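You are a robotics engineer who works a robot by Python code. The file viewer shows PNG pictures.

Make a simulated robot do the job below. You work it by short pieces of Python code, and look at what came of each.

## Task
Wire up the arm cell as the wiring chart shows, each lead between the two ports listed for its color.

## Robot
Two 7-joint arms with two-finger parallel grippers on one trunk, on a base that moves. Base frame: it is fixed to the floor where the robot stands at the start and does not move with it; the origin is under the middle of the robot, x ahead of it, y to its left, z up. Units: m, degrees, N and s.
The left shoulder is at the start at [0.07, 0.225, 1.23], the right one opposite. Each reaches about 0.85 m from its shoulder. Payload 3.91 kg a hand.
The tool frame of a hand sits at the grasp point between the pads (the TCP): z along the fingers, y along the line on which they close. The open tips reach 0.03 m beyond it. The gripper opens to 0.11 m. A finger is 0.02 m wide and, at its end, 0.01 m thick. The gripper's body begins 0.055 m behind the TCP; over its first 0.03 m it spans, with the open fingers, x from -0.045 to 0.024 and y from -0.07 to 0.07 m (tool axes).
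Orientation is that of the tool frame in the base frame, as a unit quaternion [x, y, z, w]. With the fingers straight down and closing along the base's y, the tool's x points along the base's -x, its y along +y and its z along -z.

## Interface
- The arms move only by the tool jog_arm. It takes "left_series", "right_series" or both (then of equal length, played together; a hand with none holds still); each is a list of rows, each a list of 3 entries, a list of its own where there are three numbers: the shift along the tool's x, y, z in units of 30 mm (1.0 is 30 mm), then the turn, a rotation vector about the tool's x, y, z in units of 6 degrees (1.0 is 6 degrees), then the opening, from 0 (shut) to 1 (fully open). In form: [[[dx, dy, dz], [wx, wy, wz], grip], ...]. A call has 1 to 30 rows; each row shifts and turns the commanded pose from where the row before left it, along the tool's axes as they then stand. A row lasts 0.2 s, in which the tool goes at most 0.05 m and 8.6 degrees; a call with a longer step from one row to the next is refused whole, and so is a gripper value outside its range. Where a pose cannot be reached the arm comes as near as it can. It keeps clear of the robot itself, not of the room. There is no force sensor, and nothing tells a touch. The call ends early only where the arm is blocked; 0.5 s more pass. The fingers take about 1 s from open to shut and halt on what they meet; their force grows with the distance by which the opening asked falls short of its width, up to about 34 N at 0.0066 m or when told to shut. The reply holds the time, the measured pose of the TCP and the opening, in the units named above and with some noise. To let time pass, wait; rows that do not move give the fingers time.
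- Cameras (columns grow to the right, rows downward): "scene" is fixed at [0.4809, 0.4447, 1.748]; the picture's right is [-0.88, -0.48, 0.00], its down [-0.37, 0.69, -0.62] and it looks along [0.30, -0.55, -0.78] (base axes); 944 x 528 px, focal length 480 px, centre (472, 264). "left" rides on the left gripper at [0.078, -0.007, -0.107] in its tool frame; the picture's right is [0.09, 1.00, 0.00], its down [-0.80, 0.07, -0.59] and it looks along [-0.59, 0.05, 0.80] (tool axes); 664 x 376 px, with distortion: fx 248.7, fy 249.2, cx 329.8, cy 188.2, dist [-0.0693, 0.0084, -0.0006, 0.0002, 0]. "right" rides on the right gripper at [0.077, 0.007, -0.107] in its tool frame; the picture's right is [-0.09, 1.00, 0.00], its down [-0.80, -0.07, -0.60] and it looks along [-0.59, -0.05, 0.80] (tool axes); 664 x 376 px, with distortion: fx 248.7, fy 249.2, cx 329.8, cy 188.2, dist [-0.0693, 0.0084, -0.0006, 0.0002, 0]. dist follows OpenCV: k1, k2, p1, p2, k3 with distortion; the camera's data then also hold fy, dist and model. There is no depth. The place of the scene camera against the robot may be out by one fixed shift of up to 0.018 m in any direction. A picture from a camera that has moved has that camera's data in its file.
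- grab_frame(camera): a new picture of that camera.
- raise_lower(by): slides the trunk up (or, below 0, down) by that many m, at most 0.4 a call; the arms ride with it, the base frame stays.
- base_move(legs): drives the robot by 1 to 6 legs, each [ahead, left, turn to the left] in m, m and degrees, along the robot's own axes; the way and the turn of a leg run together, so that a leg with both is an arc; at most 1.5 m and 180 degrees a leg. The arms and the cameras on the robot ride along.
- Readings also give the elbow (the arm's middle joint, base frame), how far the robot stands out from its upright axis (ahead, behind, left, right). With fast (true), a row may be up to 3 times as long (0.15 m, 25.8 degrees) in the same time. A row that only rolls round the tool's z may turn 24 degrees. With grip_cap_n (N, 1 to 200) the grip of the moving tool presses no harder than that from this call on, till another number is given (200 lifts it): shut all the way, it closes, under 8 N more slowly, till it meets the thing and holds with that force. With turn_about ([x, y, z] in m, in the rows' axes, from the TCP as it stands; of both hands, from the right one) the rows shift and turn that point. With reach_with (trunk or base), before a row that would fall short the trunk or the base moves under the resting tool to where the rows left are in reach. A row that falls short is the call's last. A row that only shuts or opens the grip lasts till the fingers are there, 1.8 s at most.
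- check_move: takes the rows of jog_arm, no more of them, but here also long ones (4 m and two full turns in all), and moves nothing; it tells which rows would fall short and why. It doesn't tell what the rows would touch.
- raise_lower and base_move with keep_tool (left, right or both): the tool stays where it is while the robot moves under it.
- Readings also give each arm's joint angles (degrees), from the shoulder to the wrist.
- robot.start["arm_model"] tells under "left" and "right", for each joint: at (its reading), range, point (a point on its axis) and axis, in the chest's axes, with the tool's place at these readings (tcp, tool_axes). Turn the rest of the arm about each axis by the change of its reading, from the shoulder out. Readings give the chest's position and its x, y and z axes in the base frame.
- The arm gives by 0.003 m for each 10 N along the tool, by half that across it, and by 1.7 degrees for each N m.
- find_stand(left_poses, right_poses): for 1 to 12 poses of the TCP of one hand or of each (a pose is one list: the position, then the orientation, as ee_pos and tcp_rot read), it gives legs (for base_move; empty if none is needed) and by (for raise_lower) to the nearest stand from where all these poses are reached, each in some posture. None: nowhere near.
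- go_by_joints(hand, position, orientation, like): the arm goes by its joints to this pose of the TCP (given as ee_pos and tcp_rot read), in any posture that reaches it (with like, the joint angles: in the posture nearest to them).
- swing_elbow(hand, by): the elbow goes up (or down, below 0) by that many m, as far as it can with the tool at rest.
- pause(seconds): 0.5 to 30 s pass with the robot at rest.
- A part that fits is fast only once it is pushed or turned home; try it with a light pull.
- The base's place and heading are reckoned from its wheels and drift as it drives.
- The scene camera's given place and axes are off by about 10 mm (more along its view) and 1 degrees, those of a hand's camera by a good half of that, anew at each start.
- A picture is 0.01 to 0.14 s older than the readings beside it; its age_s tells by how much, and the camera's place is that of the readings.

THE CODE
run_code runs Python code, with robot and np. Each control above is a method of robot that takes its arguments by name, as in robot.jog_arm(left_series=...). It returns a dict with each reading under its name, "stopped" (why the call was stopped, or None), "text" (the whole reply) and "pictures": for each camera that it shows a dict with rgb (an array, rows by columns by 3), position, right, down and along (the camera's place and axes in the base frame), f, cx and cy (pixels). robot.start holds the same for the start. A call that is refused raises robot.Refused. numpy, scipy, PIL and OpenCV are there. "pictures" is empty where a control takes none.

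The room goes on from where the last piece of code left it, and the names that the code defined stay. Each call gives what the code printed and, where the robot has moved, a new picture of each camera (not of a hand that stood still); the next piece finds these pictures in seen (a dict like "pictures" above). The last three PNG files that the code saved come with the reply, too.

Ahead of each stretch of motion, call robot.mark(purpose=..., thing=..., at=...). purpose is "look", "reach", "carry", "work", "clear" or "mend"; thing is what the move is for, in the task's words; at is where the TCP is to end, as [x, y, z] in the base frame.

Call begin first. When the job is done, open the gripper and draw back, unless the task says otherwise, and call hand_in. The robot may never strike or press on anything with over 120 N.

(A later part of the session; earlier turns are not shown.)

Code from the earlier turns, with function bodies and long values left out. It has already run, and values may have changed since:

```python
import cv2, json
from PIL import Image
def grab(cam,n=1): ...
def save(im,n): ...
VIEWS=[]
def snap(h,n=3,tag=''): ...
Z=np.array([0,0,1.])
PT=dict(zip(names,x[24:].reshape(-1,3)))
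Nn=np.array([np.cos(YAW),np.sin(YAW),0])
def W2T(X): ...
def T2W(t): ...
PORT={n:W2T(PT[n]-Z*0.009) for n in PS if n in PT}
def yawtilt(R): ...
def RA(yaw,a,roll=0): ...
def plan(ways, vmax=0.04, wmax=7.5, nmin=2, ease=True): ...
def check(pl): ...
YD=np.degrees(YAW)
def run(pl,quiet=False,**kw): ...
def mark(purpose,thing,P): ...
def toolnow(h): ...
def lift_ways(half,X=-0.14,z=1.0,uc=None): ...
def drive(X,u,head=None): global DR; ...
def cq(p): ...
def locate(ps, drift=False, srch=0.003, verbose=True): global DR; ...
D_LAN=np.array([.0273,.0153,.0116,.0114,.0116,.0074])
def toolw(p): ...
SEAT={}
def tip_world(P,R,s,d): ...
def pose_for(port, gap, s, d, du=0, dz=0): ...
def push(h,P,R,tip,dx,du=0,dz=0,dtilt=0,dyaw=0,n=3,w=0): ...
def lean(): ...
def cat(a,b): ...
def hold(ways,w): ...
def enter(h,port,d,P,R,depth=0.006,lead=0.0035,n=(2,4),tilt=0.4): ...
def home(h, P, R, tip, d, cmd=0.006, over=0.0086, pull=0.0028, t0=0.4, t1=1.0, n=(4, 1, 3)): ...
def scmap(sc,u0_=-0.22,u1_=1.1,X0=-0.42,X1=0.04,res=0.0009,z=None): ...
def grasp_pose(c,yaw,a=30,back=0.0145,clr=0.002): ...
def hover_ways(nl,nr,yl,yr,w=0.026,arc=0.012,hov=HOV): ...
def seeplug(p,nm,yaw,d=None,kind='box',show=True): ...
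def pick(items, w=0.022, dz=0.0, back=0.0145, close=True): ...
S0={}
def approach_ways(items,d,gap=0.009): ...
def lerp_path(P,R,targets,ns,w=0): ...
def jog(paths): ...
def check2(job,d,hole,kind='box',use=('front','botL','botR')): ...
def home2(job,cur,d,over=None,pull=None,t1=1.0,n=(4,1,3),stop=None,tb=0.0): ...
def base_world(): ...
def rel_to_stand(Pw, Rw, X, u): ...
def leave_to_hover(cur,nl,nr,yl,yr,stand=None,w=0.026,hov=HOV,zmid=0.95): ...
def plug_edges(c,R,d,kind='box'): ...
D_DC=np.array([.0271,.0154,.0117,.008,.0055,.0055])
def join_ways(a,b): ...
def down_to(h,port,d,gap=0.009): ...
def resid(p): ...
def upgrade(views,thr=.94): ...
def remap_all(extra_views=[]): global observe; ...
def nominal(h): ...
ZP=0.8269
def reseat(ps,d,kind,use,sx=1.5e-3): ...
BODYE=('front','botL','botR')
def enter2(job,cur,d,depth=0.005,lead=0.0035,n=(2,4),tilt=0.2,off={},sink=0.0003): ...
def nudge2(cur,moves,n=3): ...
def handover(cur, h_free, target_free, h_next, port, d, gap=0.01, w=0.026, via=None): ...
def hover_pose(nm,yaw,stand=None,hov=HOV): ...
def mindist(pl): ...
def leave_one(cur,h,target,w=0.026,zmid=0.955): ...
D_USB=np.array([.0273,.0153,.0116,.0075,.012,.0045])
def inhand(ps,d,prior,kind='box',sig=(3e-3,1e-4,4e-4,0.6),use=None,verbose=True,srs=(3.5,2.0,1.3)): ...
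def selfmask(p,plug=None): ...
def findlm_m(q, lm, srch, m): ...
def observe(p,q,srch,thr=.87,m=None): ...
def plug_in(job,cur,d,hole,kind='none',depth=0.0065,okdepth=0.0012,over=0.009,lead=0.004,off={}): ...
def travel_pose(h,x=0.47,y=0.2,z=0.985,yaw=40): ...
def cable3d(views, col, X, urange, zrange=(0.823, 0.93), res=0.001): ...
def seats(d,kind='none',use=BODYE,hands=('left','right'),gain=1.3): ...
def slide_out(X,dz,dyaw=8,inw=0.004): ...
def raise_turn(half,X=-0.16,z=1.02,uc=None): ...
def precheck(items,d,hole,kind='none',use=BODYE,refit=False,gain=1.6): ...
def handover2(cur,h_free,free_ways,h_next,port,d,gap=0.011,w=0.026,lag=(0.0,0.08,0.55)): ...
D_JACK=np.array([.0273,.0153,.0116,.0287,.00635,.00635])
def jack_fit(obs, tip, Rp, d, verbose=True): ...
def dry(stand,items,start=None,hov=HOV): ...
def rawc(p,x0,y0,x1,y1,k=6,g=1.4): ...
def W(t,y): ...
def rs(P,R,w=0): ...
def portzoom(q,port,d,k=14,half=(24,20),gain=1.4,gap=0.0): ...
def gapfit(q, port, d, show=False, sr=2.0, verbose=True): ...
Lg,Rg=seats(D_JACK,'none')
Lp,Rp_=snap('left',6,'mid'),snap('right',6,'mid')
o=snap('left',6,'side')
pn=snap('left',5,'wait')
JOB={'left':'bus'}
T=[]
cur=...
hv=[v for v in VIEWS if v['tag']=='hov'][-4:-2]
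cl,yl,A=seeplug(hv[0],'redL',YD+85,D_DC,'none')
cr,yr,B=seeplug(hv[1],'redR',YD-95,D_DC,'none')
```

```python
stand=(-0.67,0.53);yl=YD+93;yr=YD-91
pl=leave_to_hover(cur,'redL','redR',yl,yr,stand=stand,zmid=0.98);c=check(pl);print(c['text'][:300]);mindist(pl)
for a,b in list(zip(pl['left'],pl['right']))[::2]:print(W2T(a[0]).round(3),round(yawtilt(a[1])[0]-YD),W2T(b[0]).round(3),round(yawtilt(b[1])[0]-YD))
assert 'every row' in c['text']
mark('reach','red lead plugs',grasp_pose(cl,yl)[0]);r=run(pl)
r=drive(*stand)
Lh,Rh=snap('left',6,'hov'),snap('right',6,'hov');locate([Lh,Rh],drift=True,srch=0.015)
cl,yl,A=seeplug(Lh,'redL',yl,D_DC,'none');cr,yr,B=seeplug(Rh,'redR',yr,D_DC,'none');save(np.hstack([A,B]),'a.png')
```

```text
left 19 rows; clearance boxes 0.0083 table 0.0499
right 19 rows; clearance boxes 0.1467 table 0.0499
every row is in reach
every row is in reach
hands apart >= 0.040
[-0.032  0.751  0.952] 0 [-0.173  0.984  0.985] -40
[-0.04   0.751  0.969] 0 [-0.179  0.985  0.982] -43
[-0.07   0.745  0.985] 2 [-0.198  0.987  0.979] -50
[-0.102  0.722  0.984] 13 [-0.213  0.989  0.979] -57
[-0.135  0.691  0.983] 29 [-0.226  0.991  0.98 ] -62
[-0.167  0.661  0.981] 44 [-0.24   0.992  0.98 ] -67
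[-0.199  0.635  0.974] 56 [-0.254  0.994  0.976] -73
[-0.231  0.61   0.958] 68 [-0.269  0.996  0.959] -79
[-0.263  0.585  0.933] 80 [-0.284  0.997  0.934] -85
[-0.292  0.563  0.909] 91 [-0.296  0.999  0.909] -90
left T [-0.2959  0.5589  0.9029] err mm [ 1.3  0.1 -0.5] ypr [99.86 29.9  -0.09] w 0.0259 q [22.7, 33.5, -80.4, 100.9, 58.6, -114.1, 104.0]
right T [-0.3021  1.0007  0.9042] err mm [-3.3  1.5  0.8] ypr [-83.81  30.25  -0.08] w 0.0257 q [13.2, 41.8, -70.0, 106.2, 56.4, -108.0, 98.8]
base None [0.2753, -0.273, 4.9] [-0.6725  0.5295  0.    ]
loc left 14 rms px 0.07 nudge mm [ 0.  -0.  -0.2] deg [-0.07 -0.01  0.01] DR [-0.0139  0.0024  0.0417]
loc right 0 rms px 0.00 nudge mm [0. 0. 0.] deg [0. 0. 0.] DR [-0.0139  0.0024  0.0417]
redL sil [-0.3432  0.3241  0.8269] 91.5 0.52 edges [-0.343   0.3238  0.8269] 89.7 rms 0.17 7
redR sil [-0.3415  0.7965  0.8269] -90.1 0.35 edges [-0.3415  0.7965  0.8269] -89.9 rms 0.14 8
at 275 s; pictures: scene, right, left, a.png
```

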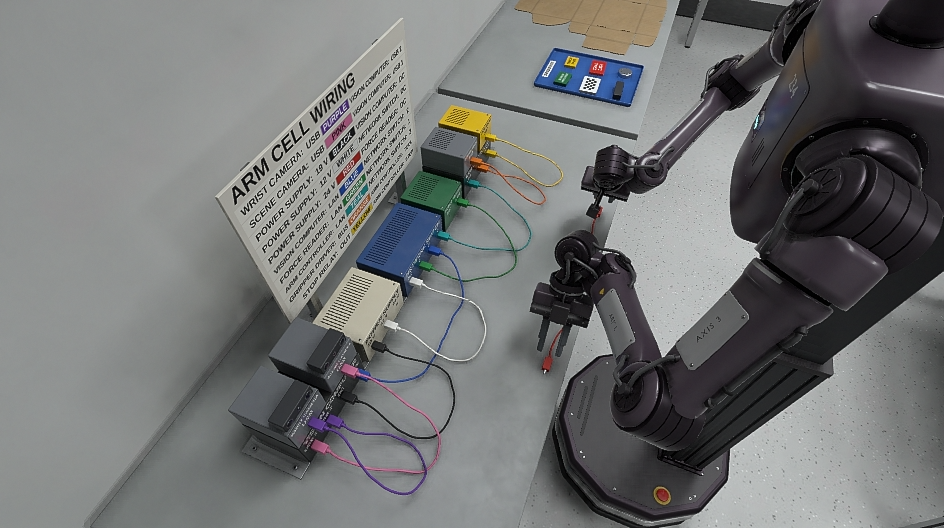

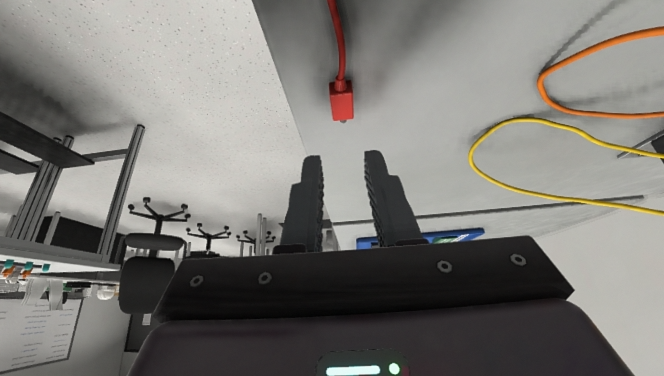

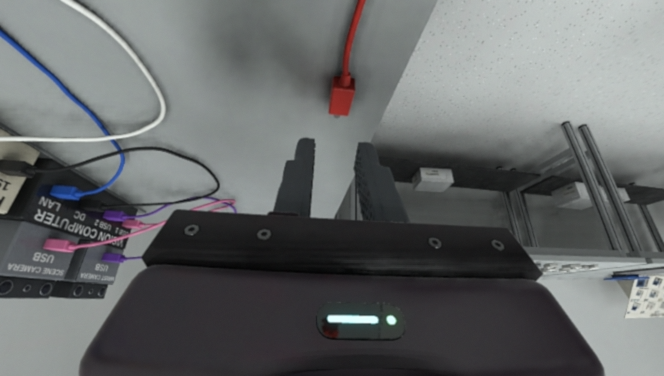

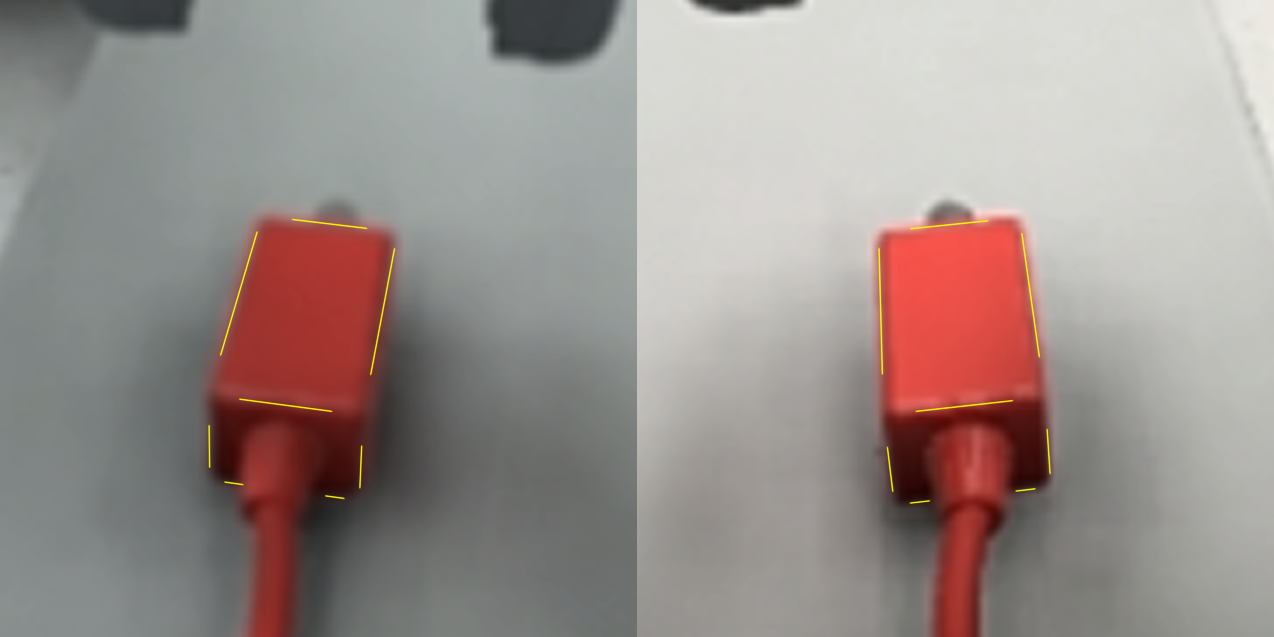

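```python
r=pick({'left':(Lh,cl,yl),'right':(Rh,cr,yr)},w=0.022,dz=0.0003)
Lg,Rg=seats(D_DC,'none')
```

```text
left T [-0.3421  0.3389  0.855 ] err mm [0.7 0.6 1.3] ypr [97.7  30.33 -0.13] w 0.0148 q [15.9, 28.9, -76.0, 91.6, 60.3, -104.4, 98.3]
right T [-0.3414  0.7831  0.8535] err mm [ 0.1  1.  -0.2] ypr [-82.8   30.01   0.05] w 0.0152 q [6.8, 34.6, -63.8, 95.8, 58.3, -98.4, 92.6]
loc left 14 rms px 0.07 nudge mm [ 0.1  0.3 -0.5] deg [-0.11  0.01 -0.01] DR 
loc right 0 rms px 0.00 nudge mm [0. 0. 0.] deg [0. 0. 0.] DR 
left from table [ 14.79   0.94 -27.41] -0.22
seat mm [ 14.77  -0.   -27.34] pitch -0.19 [('front', -0.04), ('botL', 0.32), ('botR', -0.17)]
right from table [ 13.48  -0.1  -26.56] -0.01
seat mm [ 12.69  -0.   -26.42] pitch 0.17 [('front', -0.23), ('botL', 0.41), ('botR', 0.13)]
at 277 s; pictures: scene, right, left, a.png
```

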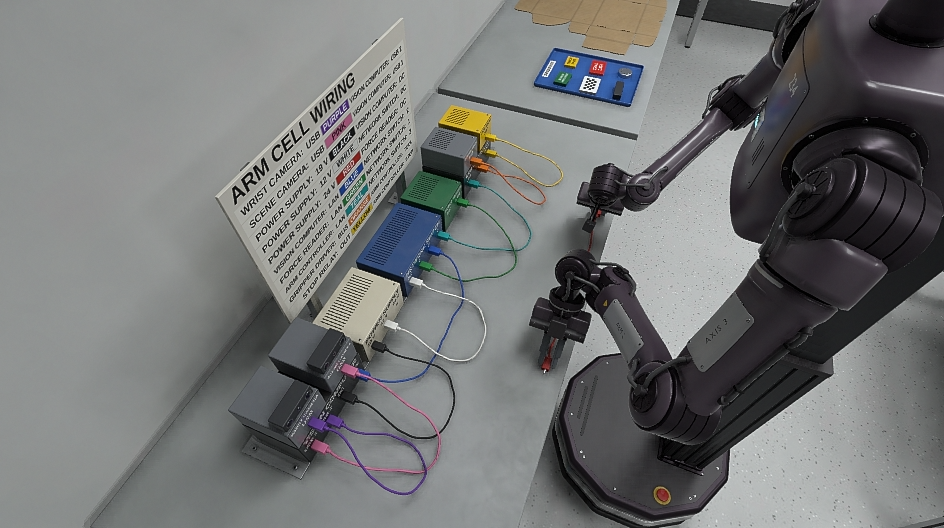

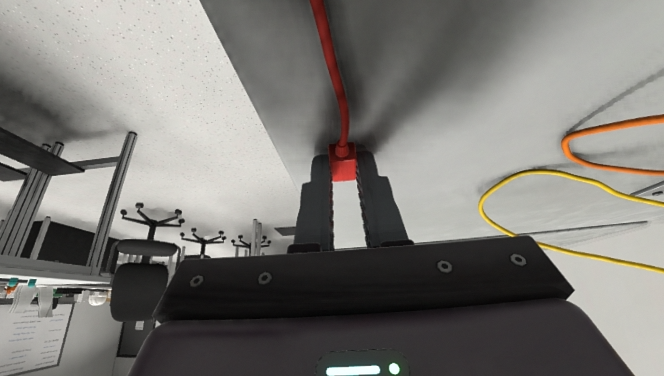

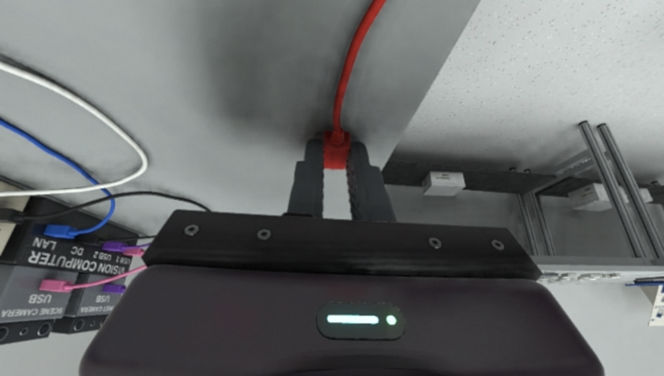

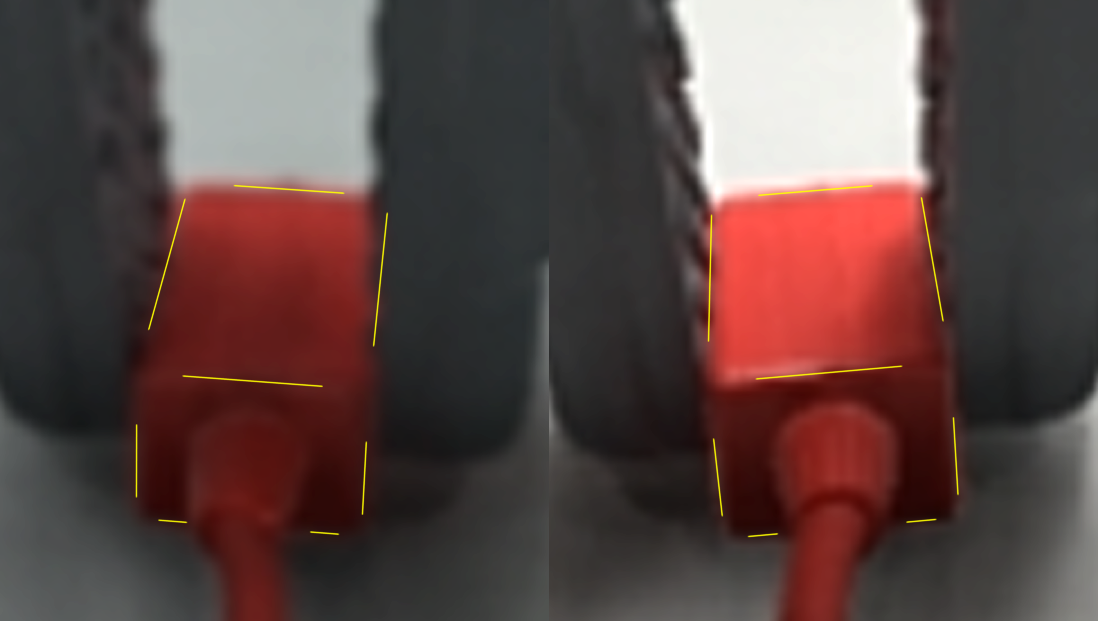

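```python
ways=lift_ways(0.142,X=-0.125,z=0.995,uc=0.463)
ways['left'][2]=(T2W([-0.26,0.335,0.96]),RA(YD+44,30),0);ways['right'][2]=(T2W([-0.26,0.70,0.96]),RA(YD-44,30),0)
pl=plan(ways,vmax=0.035);c=check(pl);print(c['text'][:300]);mindist(pl);assert 'every row' in c['text']
mark('carry','red lead to power supply 24 V and force reader DC',pose_for('fdc',0.009,SEAT['right'],D_DC)[0]);r=run(pl)
Lp,Rp_=snap('left',6,'mid'),snap('right',6,'mid');locate([Lp,Rp_],drift=True,srch=0.008)
for p in (Lp,Rp_):inhand([p],D_DC,S0[p['hand']],kind='none',use=BODYE,sig=(6e-4,1e-4,3e-4,0.3))
if min(len(Lp['ob']),len(Rp_['ob']))>12:
    ways=approach_ways({'left':(Lp,'v24'),'right':(Rp_,'fdc')},D_DC)
    pl=plan(ways,vmax=0.03);c=check(pl);print(c['text'][:200]);mindist(pl)
```

```text
left 17 rows; clearance boxes 0.1226 table 0.0015
right 17 rows; clearance boxes 0.1226 table -0.0000
every row is in reach
every row is in reach
hands apart >= 0.074
left T [-0.1247  0.3211  0.9926] err mm [ 0.3  0.1 -2.4] ypr [ 7.33 30.04 -0.01] w 0.0148 q [1.0, 1.7, -3.6, 103.5, 0.4, -74.2, 3.3]
right T [-0.1245  0.6066  0.9938] err mm [ 0.5  1.6 -1.2] ypr [ 7.39 29.97  0.16] w 0.0152 q [12.0, 10.1, -33.4, 98.0, 8.3, -77.2, 26.8]
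loc left 33 rms px 0.08 nudge mm [-0.1 -0.5  0. ] deg [ 0.05  0.04 -0.05] DR [-0.015   0.0047  0.0384]
loc right 35 rms px 0.06 nudge mm [0.1 0.6 0.4] deg [-0.05 -0.04  0.03] DR [-0.015   0.0047  0.0384]
seat mm [ 14.57  -0.   -27.34] pitch -0.11 [('front', -0.08), ('botL', 0.23), ('botR', 0.04)]
seat mm [ 12.47  -0.   -26.43] pitch 0.25 [('front', -0.07), ('botL', 0.17), ('botR', 0.06)]
left 7 rows; clearance boxes 0.0217 table 0.0352
right 7 rows; clearance boxes 0.0196 table 0.0344
every row is in reach
every row is in reach
hands apart >= 0.144
at 282 s; pictures: scene, right, left
```

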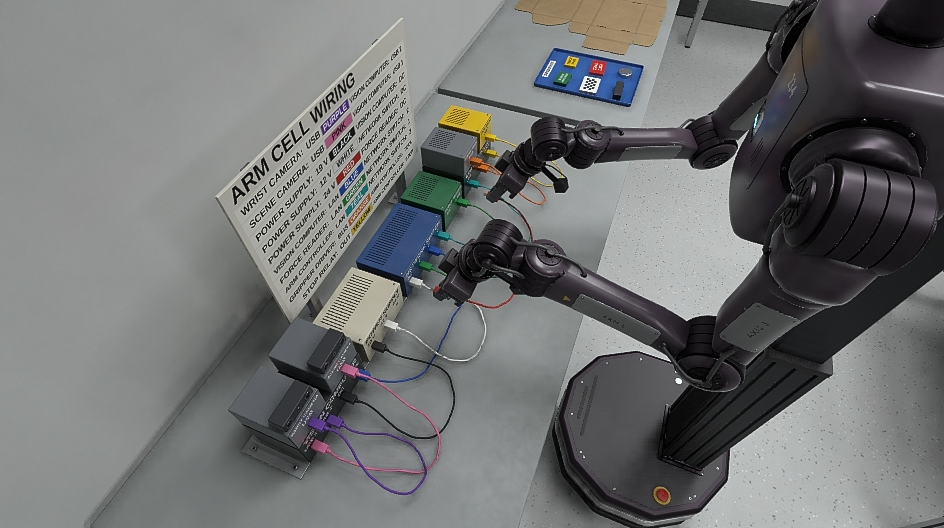

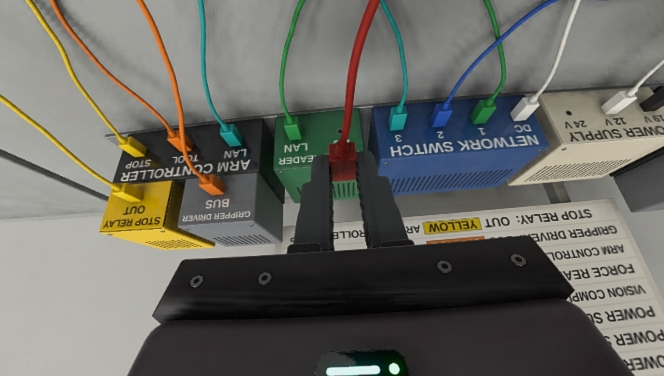

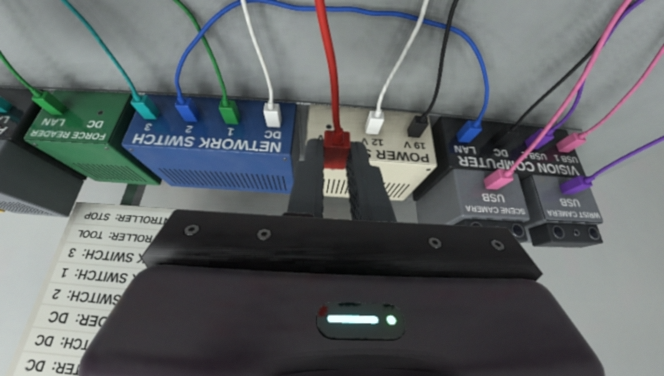

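```python
assert 'every row' in c['text']
SEAT['left']=np.array([0.0147,0,-0.02735,-0.1]);SEAT['right']=np.array([0.0127,0,-0.02645,0.15])
r=run(pl)
JOB={'left':'v24','right':'fdc'};cur=precheck(JOB,D_DC,'dc',kind='none')
```

```text
left T [-0.0451  0.3209  0.8876] err mm [ 0.3  0.3 -1.1] ypr [ 7.15 30.08 -0.06] w 0.0148 q [15.7, -0.3, -2.4, 69.4, 1.4, -54.8, 0.9]
right T [-0.0454  0.6035  0.8875] err mm [-2.2 -1.1 -0.4] ypr [ 7.08 29.91 -0.02] w 0.0152 q [23.2, 1.1, -30.0, 62.6, 4.5, -55.9, 26.3]
loc left 20 rms px 0.08 nudge mm [-0.   0.3  0.6] deg [ 0.06  0.1  -0.04] DR 
seat mm [ 16.82   0.   -27.18] pitch -0.14 [('front', -0.11)]
left v24 tip-port mm [-8.94 -0.04 -0.81] yaw,tilt,roll [-0.06 -0.01  0.01] seat change [2.05 0.   0.15 0.05]
loc right 23 rms px 0.08 nudge mm [ 0.4 -0.7  0.2] deg [0.03 0.   0.08] DR 
seat mm [ 12.7   -0.   -26.33] pitch 0.39 [('front', -0.78), ('botL', 0.37), ('botR', 0.15)]
right fdc tip-port mm [-10.81  -0.51  -0.2 ] yaw,tilt,roll [-0.02 -0.09  0.01] seat change [ 0.01 -0.    0.09  0.22]
lean 4.1
at 284 s; pictures: scene, right, left, pre.png
```

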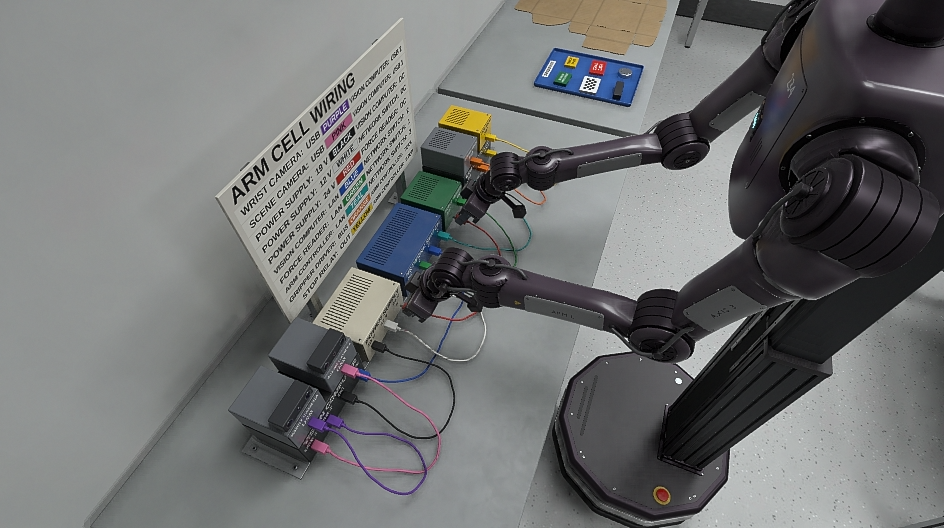

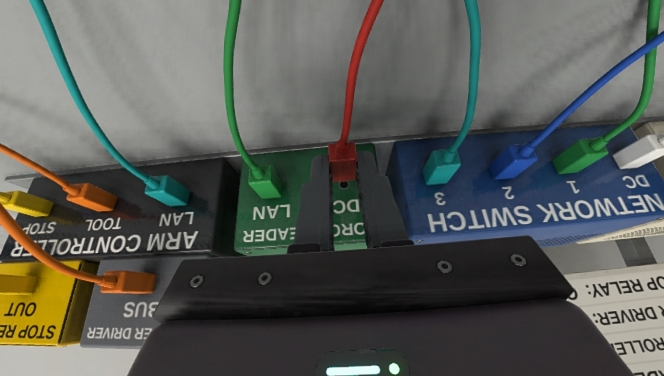

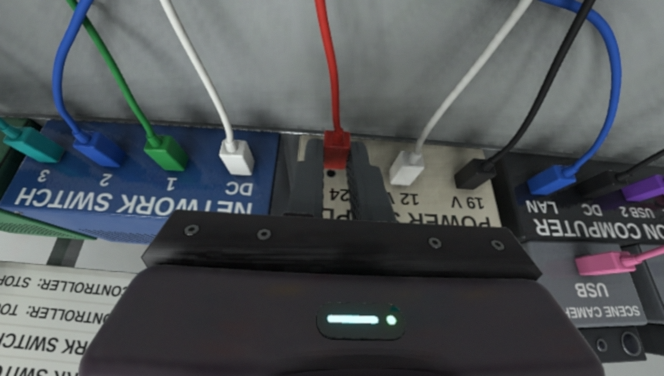

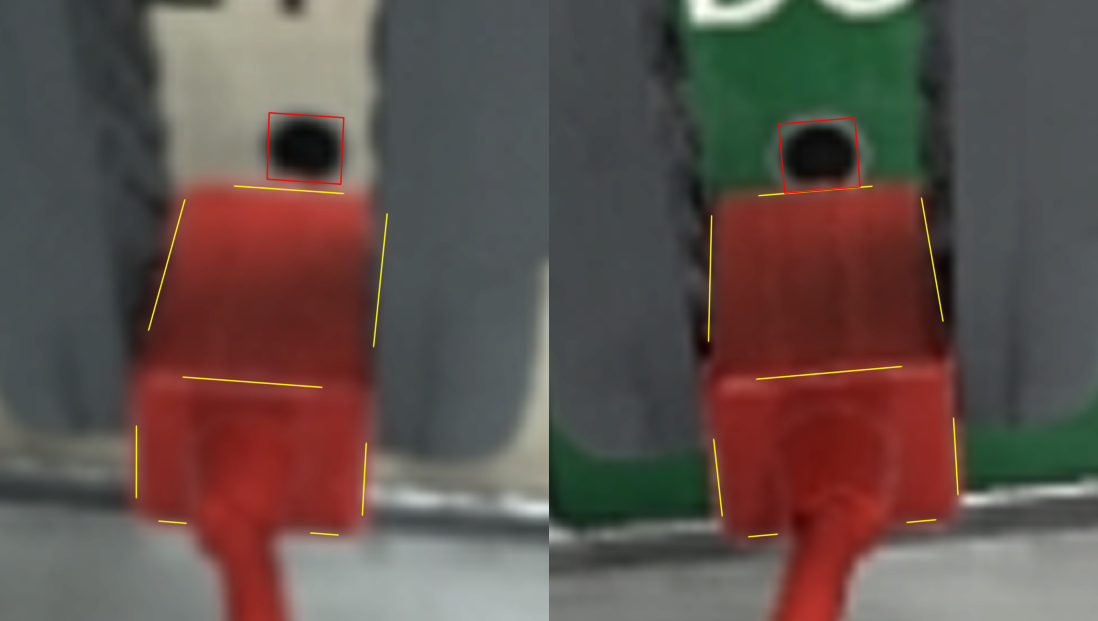

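```python
cur=plug_in(JOB,cur,D_DC,'dc',kind='none',depth=0.007,okdepth=0.001,over=0.0105,off={'left':(0.0003,0.0003),'right':(0.0,0.0003)})
```

```text
left v24 tip-port mm [ 2.05  0.32 -0.02] cmd 7.0 yaw,tilt,roll [-0.06  0.11 -0.29] seat change mm [-0.13  0.11] pitch 0.5 lm 18
right fdc tip-port mm [ 2.61 -0.24  0.17] cmd 7.0 yaw,tilt,roll [ 0.11 -0.56 -0.07] seat change mm [0.06 0.2 ] pitch 0.8 lm 21
lean 1.6 t 285.2
left v24 tip-port mm [7.93 0.23 0.03] cmd 4.6 yaw,tilt,roll [-0.14  0.37 -0.49] seat change mm [-0.24  0.1 ] pitch 0.5 lm 17
right fdc tip-port mm [ 7.69 -0.13  0.08] cmd 4.6 yaw,tilt,roll [-0.02 -0.35 -0.13] seat change mm [-0.24  0.19] pitch 1.2 lm 21
lean 5.8 t 287.2
at 287 s; pictures: scene, right, left, a.png
```

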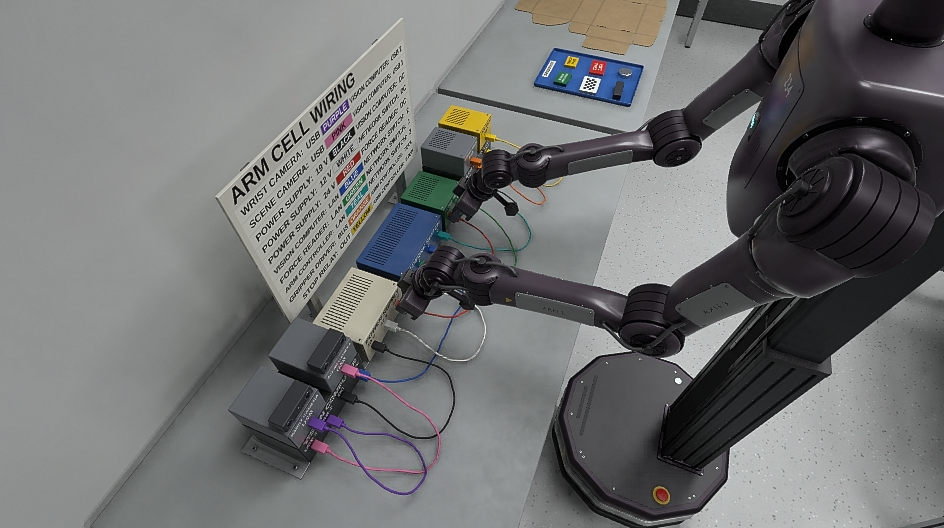

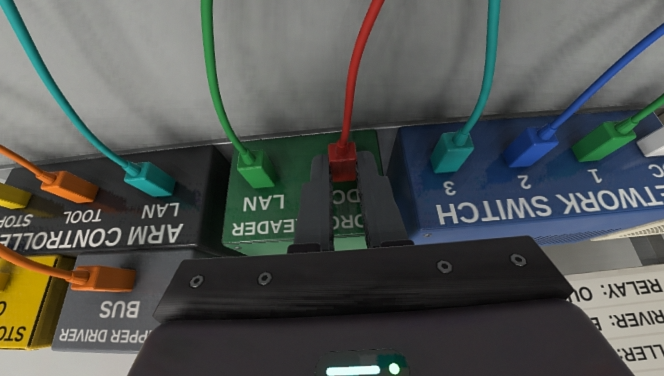

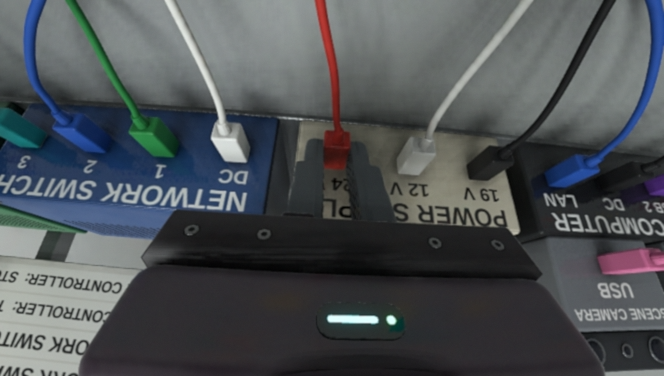

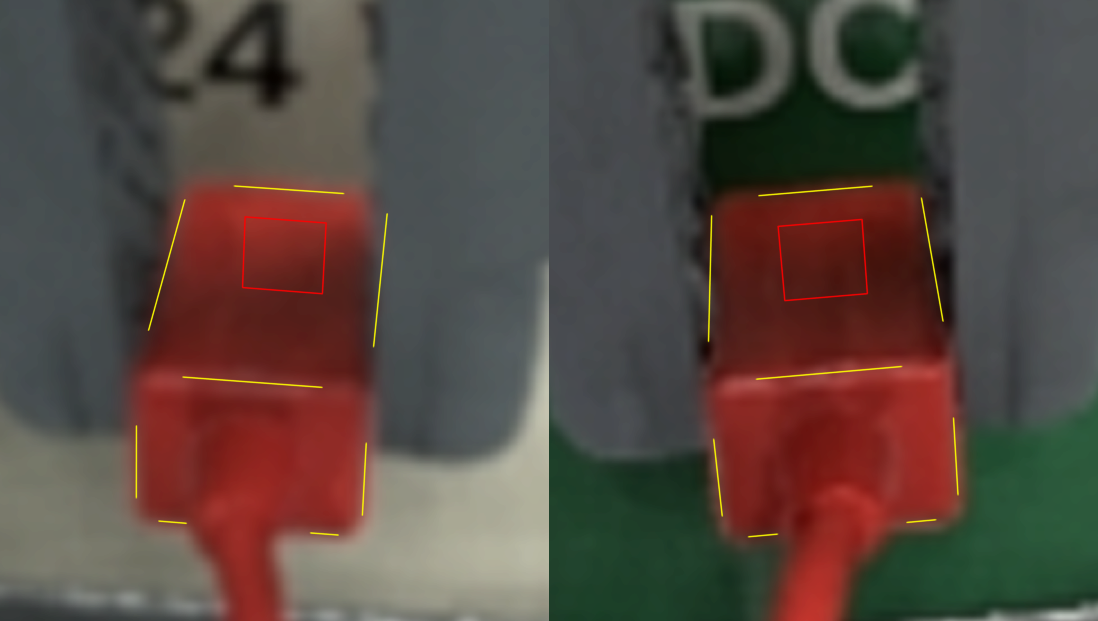

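```python
a,b=snap('left',12,'chk'),snap('right',12,'chk');locate([a,b])
DD={'usb1':D_USB,'usb2':D_USB,'wrist':D_USB,'scene':D_USB,'vdc':D_DC,'v19':D_DC,'v12':D_DC,'v24':D_DC,'ndc':D_DC,'fdc':D_DC,'vlan':D_LAN,'n1':D_LAN,'n2':D_LAN,'n3':D_LAN,'flan':D_LAN,'alan':D_LAN,'tool':D_JACK,'stop':D_JACK,'bus':D_JACK,'out':D_JACK}
print(D_USB)
for p,ports in((a,['vlan','v19','v12','ndc','n1','n2']),(b,['n1','n2','n3','flan','alan','tool','bus'])):
    print(p['hand'])
    for k in ports:gapfit(cq(p),k,DD[k])
save(np.vstack([np.hstack([portzoom(cq(a),k,DD[k],k=7,half=(34,28),gain=g) for k,g in(('v19',2),('v12',1.3),('ndc',1.1))]),np.hstack([portzoom(cq(b),k,DD[k],k=7,half=(34,28),gain=1.6) for k in('n2','n3','flan')])]),'a.png')
```

```text
loc left 17 rms px 0.09 nudge mm [-0.5 -0.4  0.2] deg [0.05 0.12 0.01] DR 
loc right 21 rms px 0.08 nudge mm [ 0.5  0.3 -0. ] deg [-0.06 -0.04 -0.  ] DR 
[0.0273 0.0153 0.0116 0.0075 0.012  0.0045]
left
vlan gap 0.73 mm pitch 0.2 bias 0.33 yaw 0.8 du -0.07 dz 0.31 127 rms 0.25
v19 gap 0.51 mm pitch -0.3 bias -0.04 yaw -0.4 du -0.08 dz 0.13 117 rms 0.27
v12 gap 0.49 mm pitch 1.4 bias 0.07 yaw -0.1 du 0.00 dz 0.00 99 rms 0.21
ndc gap 0.33 mm pitch 0.4 bias 0.34 yaw 0.0 du 0.19 dz 0.07 113 rms 0.25
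n1 gap 0.41 mm pitch 0.1 bias 0.22 yaw 0.8 du 0.06 dz 0.07 103 rms 0.40
n2 gap 0.24 mm pitch 0.2 bias 0.37 yaw 0.1 du -0.02 dz -0.06 102 rms 0.39
right
n1 gap 0.76 mm pitch 0.1 bias 0.11 yaw 3.2 du -0.09 dz 0.20 148 rms 0.42
n2 gap 0.54 mm pitch -0.2 bias 0.22 yaw 0.2 du -0.09 dz 0.18 109 rms 0.46
n3 gap 0.71 mm pitch 1.4 bias 0.24 yaw 0.4 du 0.05 dz -0.04 123 rms 0.19
flan gap 0.28 mm pitch 0.3 bias 0.26 yaw -0.6 du -0.08 dz -0.03 78 rms 0.40
alan gap 0.49 mm pitch -0.3 bias 0.38 yaw -1.8 du 0.06 dz 0.06 119 rms 0.23
tool gap 0.81 mm pitch -0.1 bias 0.46 yaw -3.0 du 0.02 dz -0.01 130 rms 0.28
bus gap 2.73 mm pitch -1.2 bias 0.81 yaw -9.0 du 0.04 dz 0.27 146 rms 0.60
at 287 s; pictures: a.png
```

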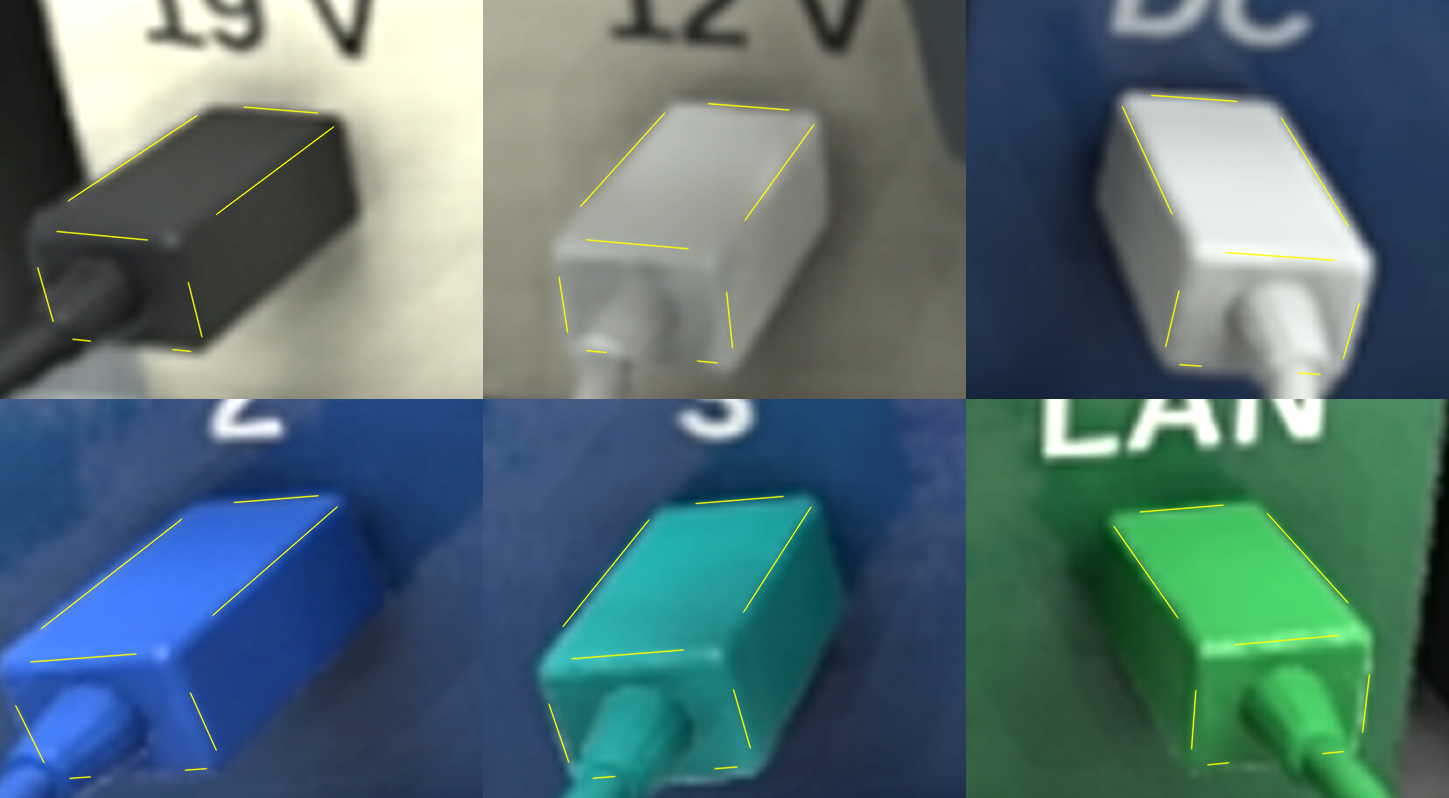

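```python
print(PORT['bus'],PORT['out'],PORT['tool'])
save(np.vstack([np.hstack([portzoom(cq(b),k,DD[k],k=7,half=(46,28),gain=1.3) for k in('bus','tool')]),np.hstack([portzoom(cq(Rp_),k,DD[k],k=14,half=(23,14),gain=1.3)[:399,:651] for k in('bus','tool')])]),'a.png')
for k in('bus','tool','out','stop'):gapfit(cq(Rp_),k,DD[k])
gapfit(cq(cur['right'][0]),'bus',D_JACK,sr=1.5)
```

```text
[0.     0.7504 0.9253] [0.     0.8563 0.9253] [0.     0.8021 0.8614]
bus gap 0.04 mm pitch 0.2 bias 0.21 yaw -0.3 du 0.09 dz 0.13 61 rms 0.51
tool gap 0.31 mm pitch 0.6 bias 0.15 yaw -0.7 du 0.01 dz 0.01 59 rms 0.36
out gap 0.45 mm pitch 1.3 bias 0.49 yaw 0.3 du 0.00 dz 0.01 66 rms 0.72
stop gap 0.25 mm pitch -0.1 bias 0.18 yaw -0.2 du 0.05 dz 0.07 66 rms 0.31
bus gap 0.74 mm pitch -0.5 bias -0.06 yaw -1.9 du 0.02 dz -0.18 129 rms 0.28
at 287 s; pictures: a.png
```

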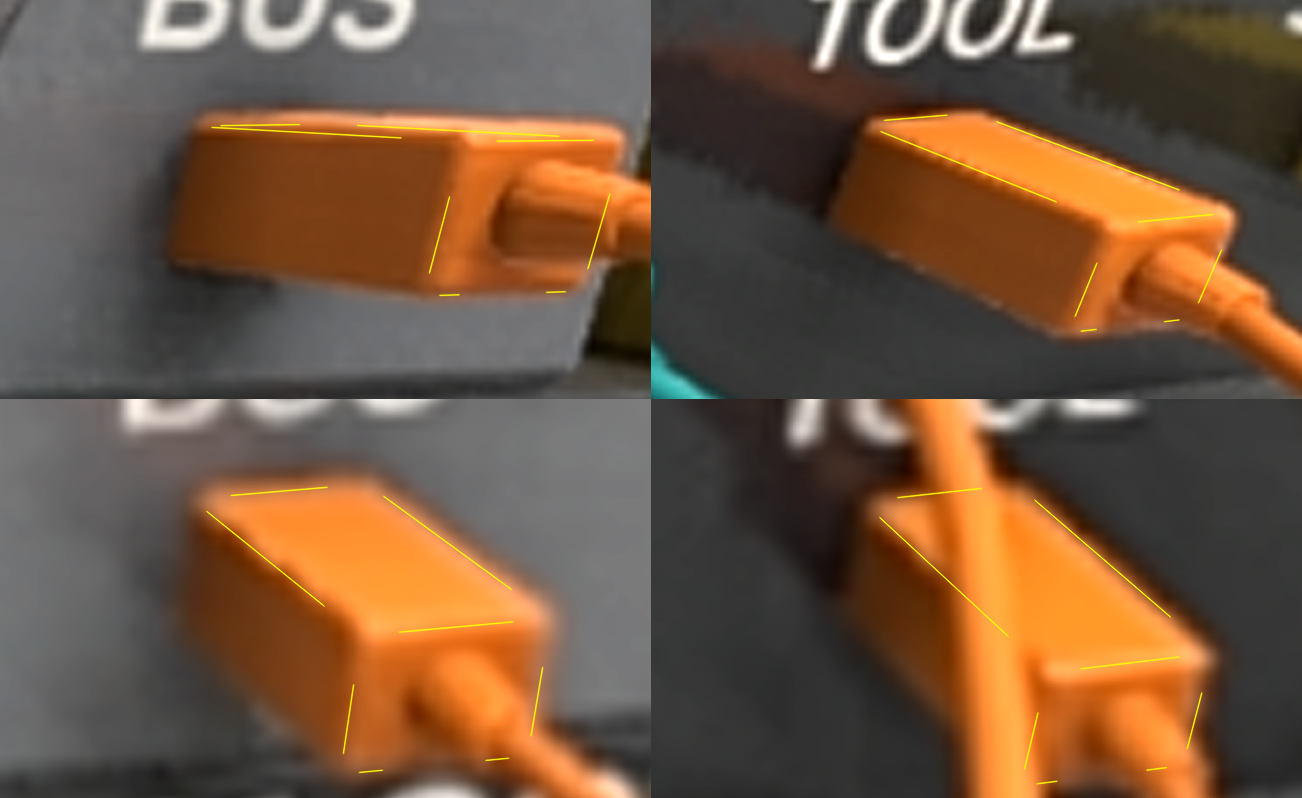

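```python
ways={};op={}
for h,u in(('left',0.30),('right',0.68)):
    p,P,R,tip,Rp=cur[h];P=P-Nn*0.003;up1=P+Z*0.033-Nn*0.02;t=W2T(up1);E=T2W([-0.22,u,1.05])
    op[h]=[(P,R,0),(P,R,0.026)];ways[h]=[(P,R,0.026),(up1,R,0.026),(T2W([-0.115,t[1]*.65+u*.35,0.99]),RA(YD,30),0.05),(E,RA(YD,30),0.11)]
pl=cat(op,plan(ways,vmax=0.035));c=check(pl);print(c['text'][:200]);mindist(pl);assert 'every row' in c['text']
mark('clear','red lead',pl['right'][-1][0]);r=run(pl)
a,b=snap('left',10,'end'),snap('right',10,'end');locate([a,b])
s=grab('scene',5)
save(np.vstack([cv2.resize(p['rgb'][::-1,::-1][130:376],None,fx=2.2,fy=2.2,interpolation=cv2.INTER_CUBIC) for p in(a,b)]),'a.png')
save(cv2.resize(s['rgb'][10:500,200:600],None,fx=2.6,fy=2.6,interpolation=cv2.INTER_CUBIC),'b.png')
```

```text
left 11 rows; clearance boxes 0.0076 table 0.0350
right 11 rows; clearance boxes 0.0059 table 0.0345
every row is in reach
every row is in reach
hands apart >= 0.143
left T [-0.2209  0.3024  1.0533] err mm [-0.9  2.4  3.3] ypr [ 7.28 30.1   0.06] w 0.1099 q [-14.4, -0.4, 0.5, 127.9, 0.4, -83.2, -1.1]
right T [-0.2196  0.6819  1.0506] err mm [0.4 1.9 0.6] ypr [ 7.12 30.21 -0.13] w 0.1099 q [-7.6, 17.3, -21.2, 126.0, 4.9, -84.9, 22.3]
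loc left 30 rms px 0.09 nudge mm [-0.1 -0.3 -0.4] deg [0.09 0.07 0.05] DR 
loc right 30 rms px 0.07 nudge mm [-0.3  0.5  0.1] deg [-0.03  0.01  0.07] DR
at 291 s; pictures: scene, right, left, a.png, b.png
```

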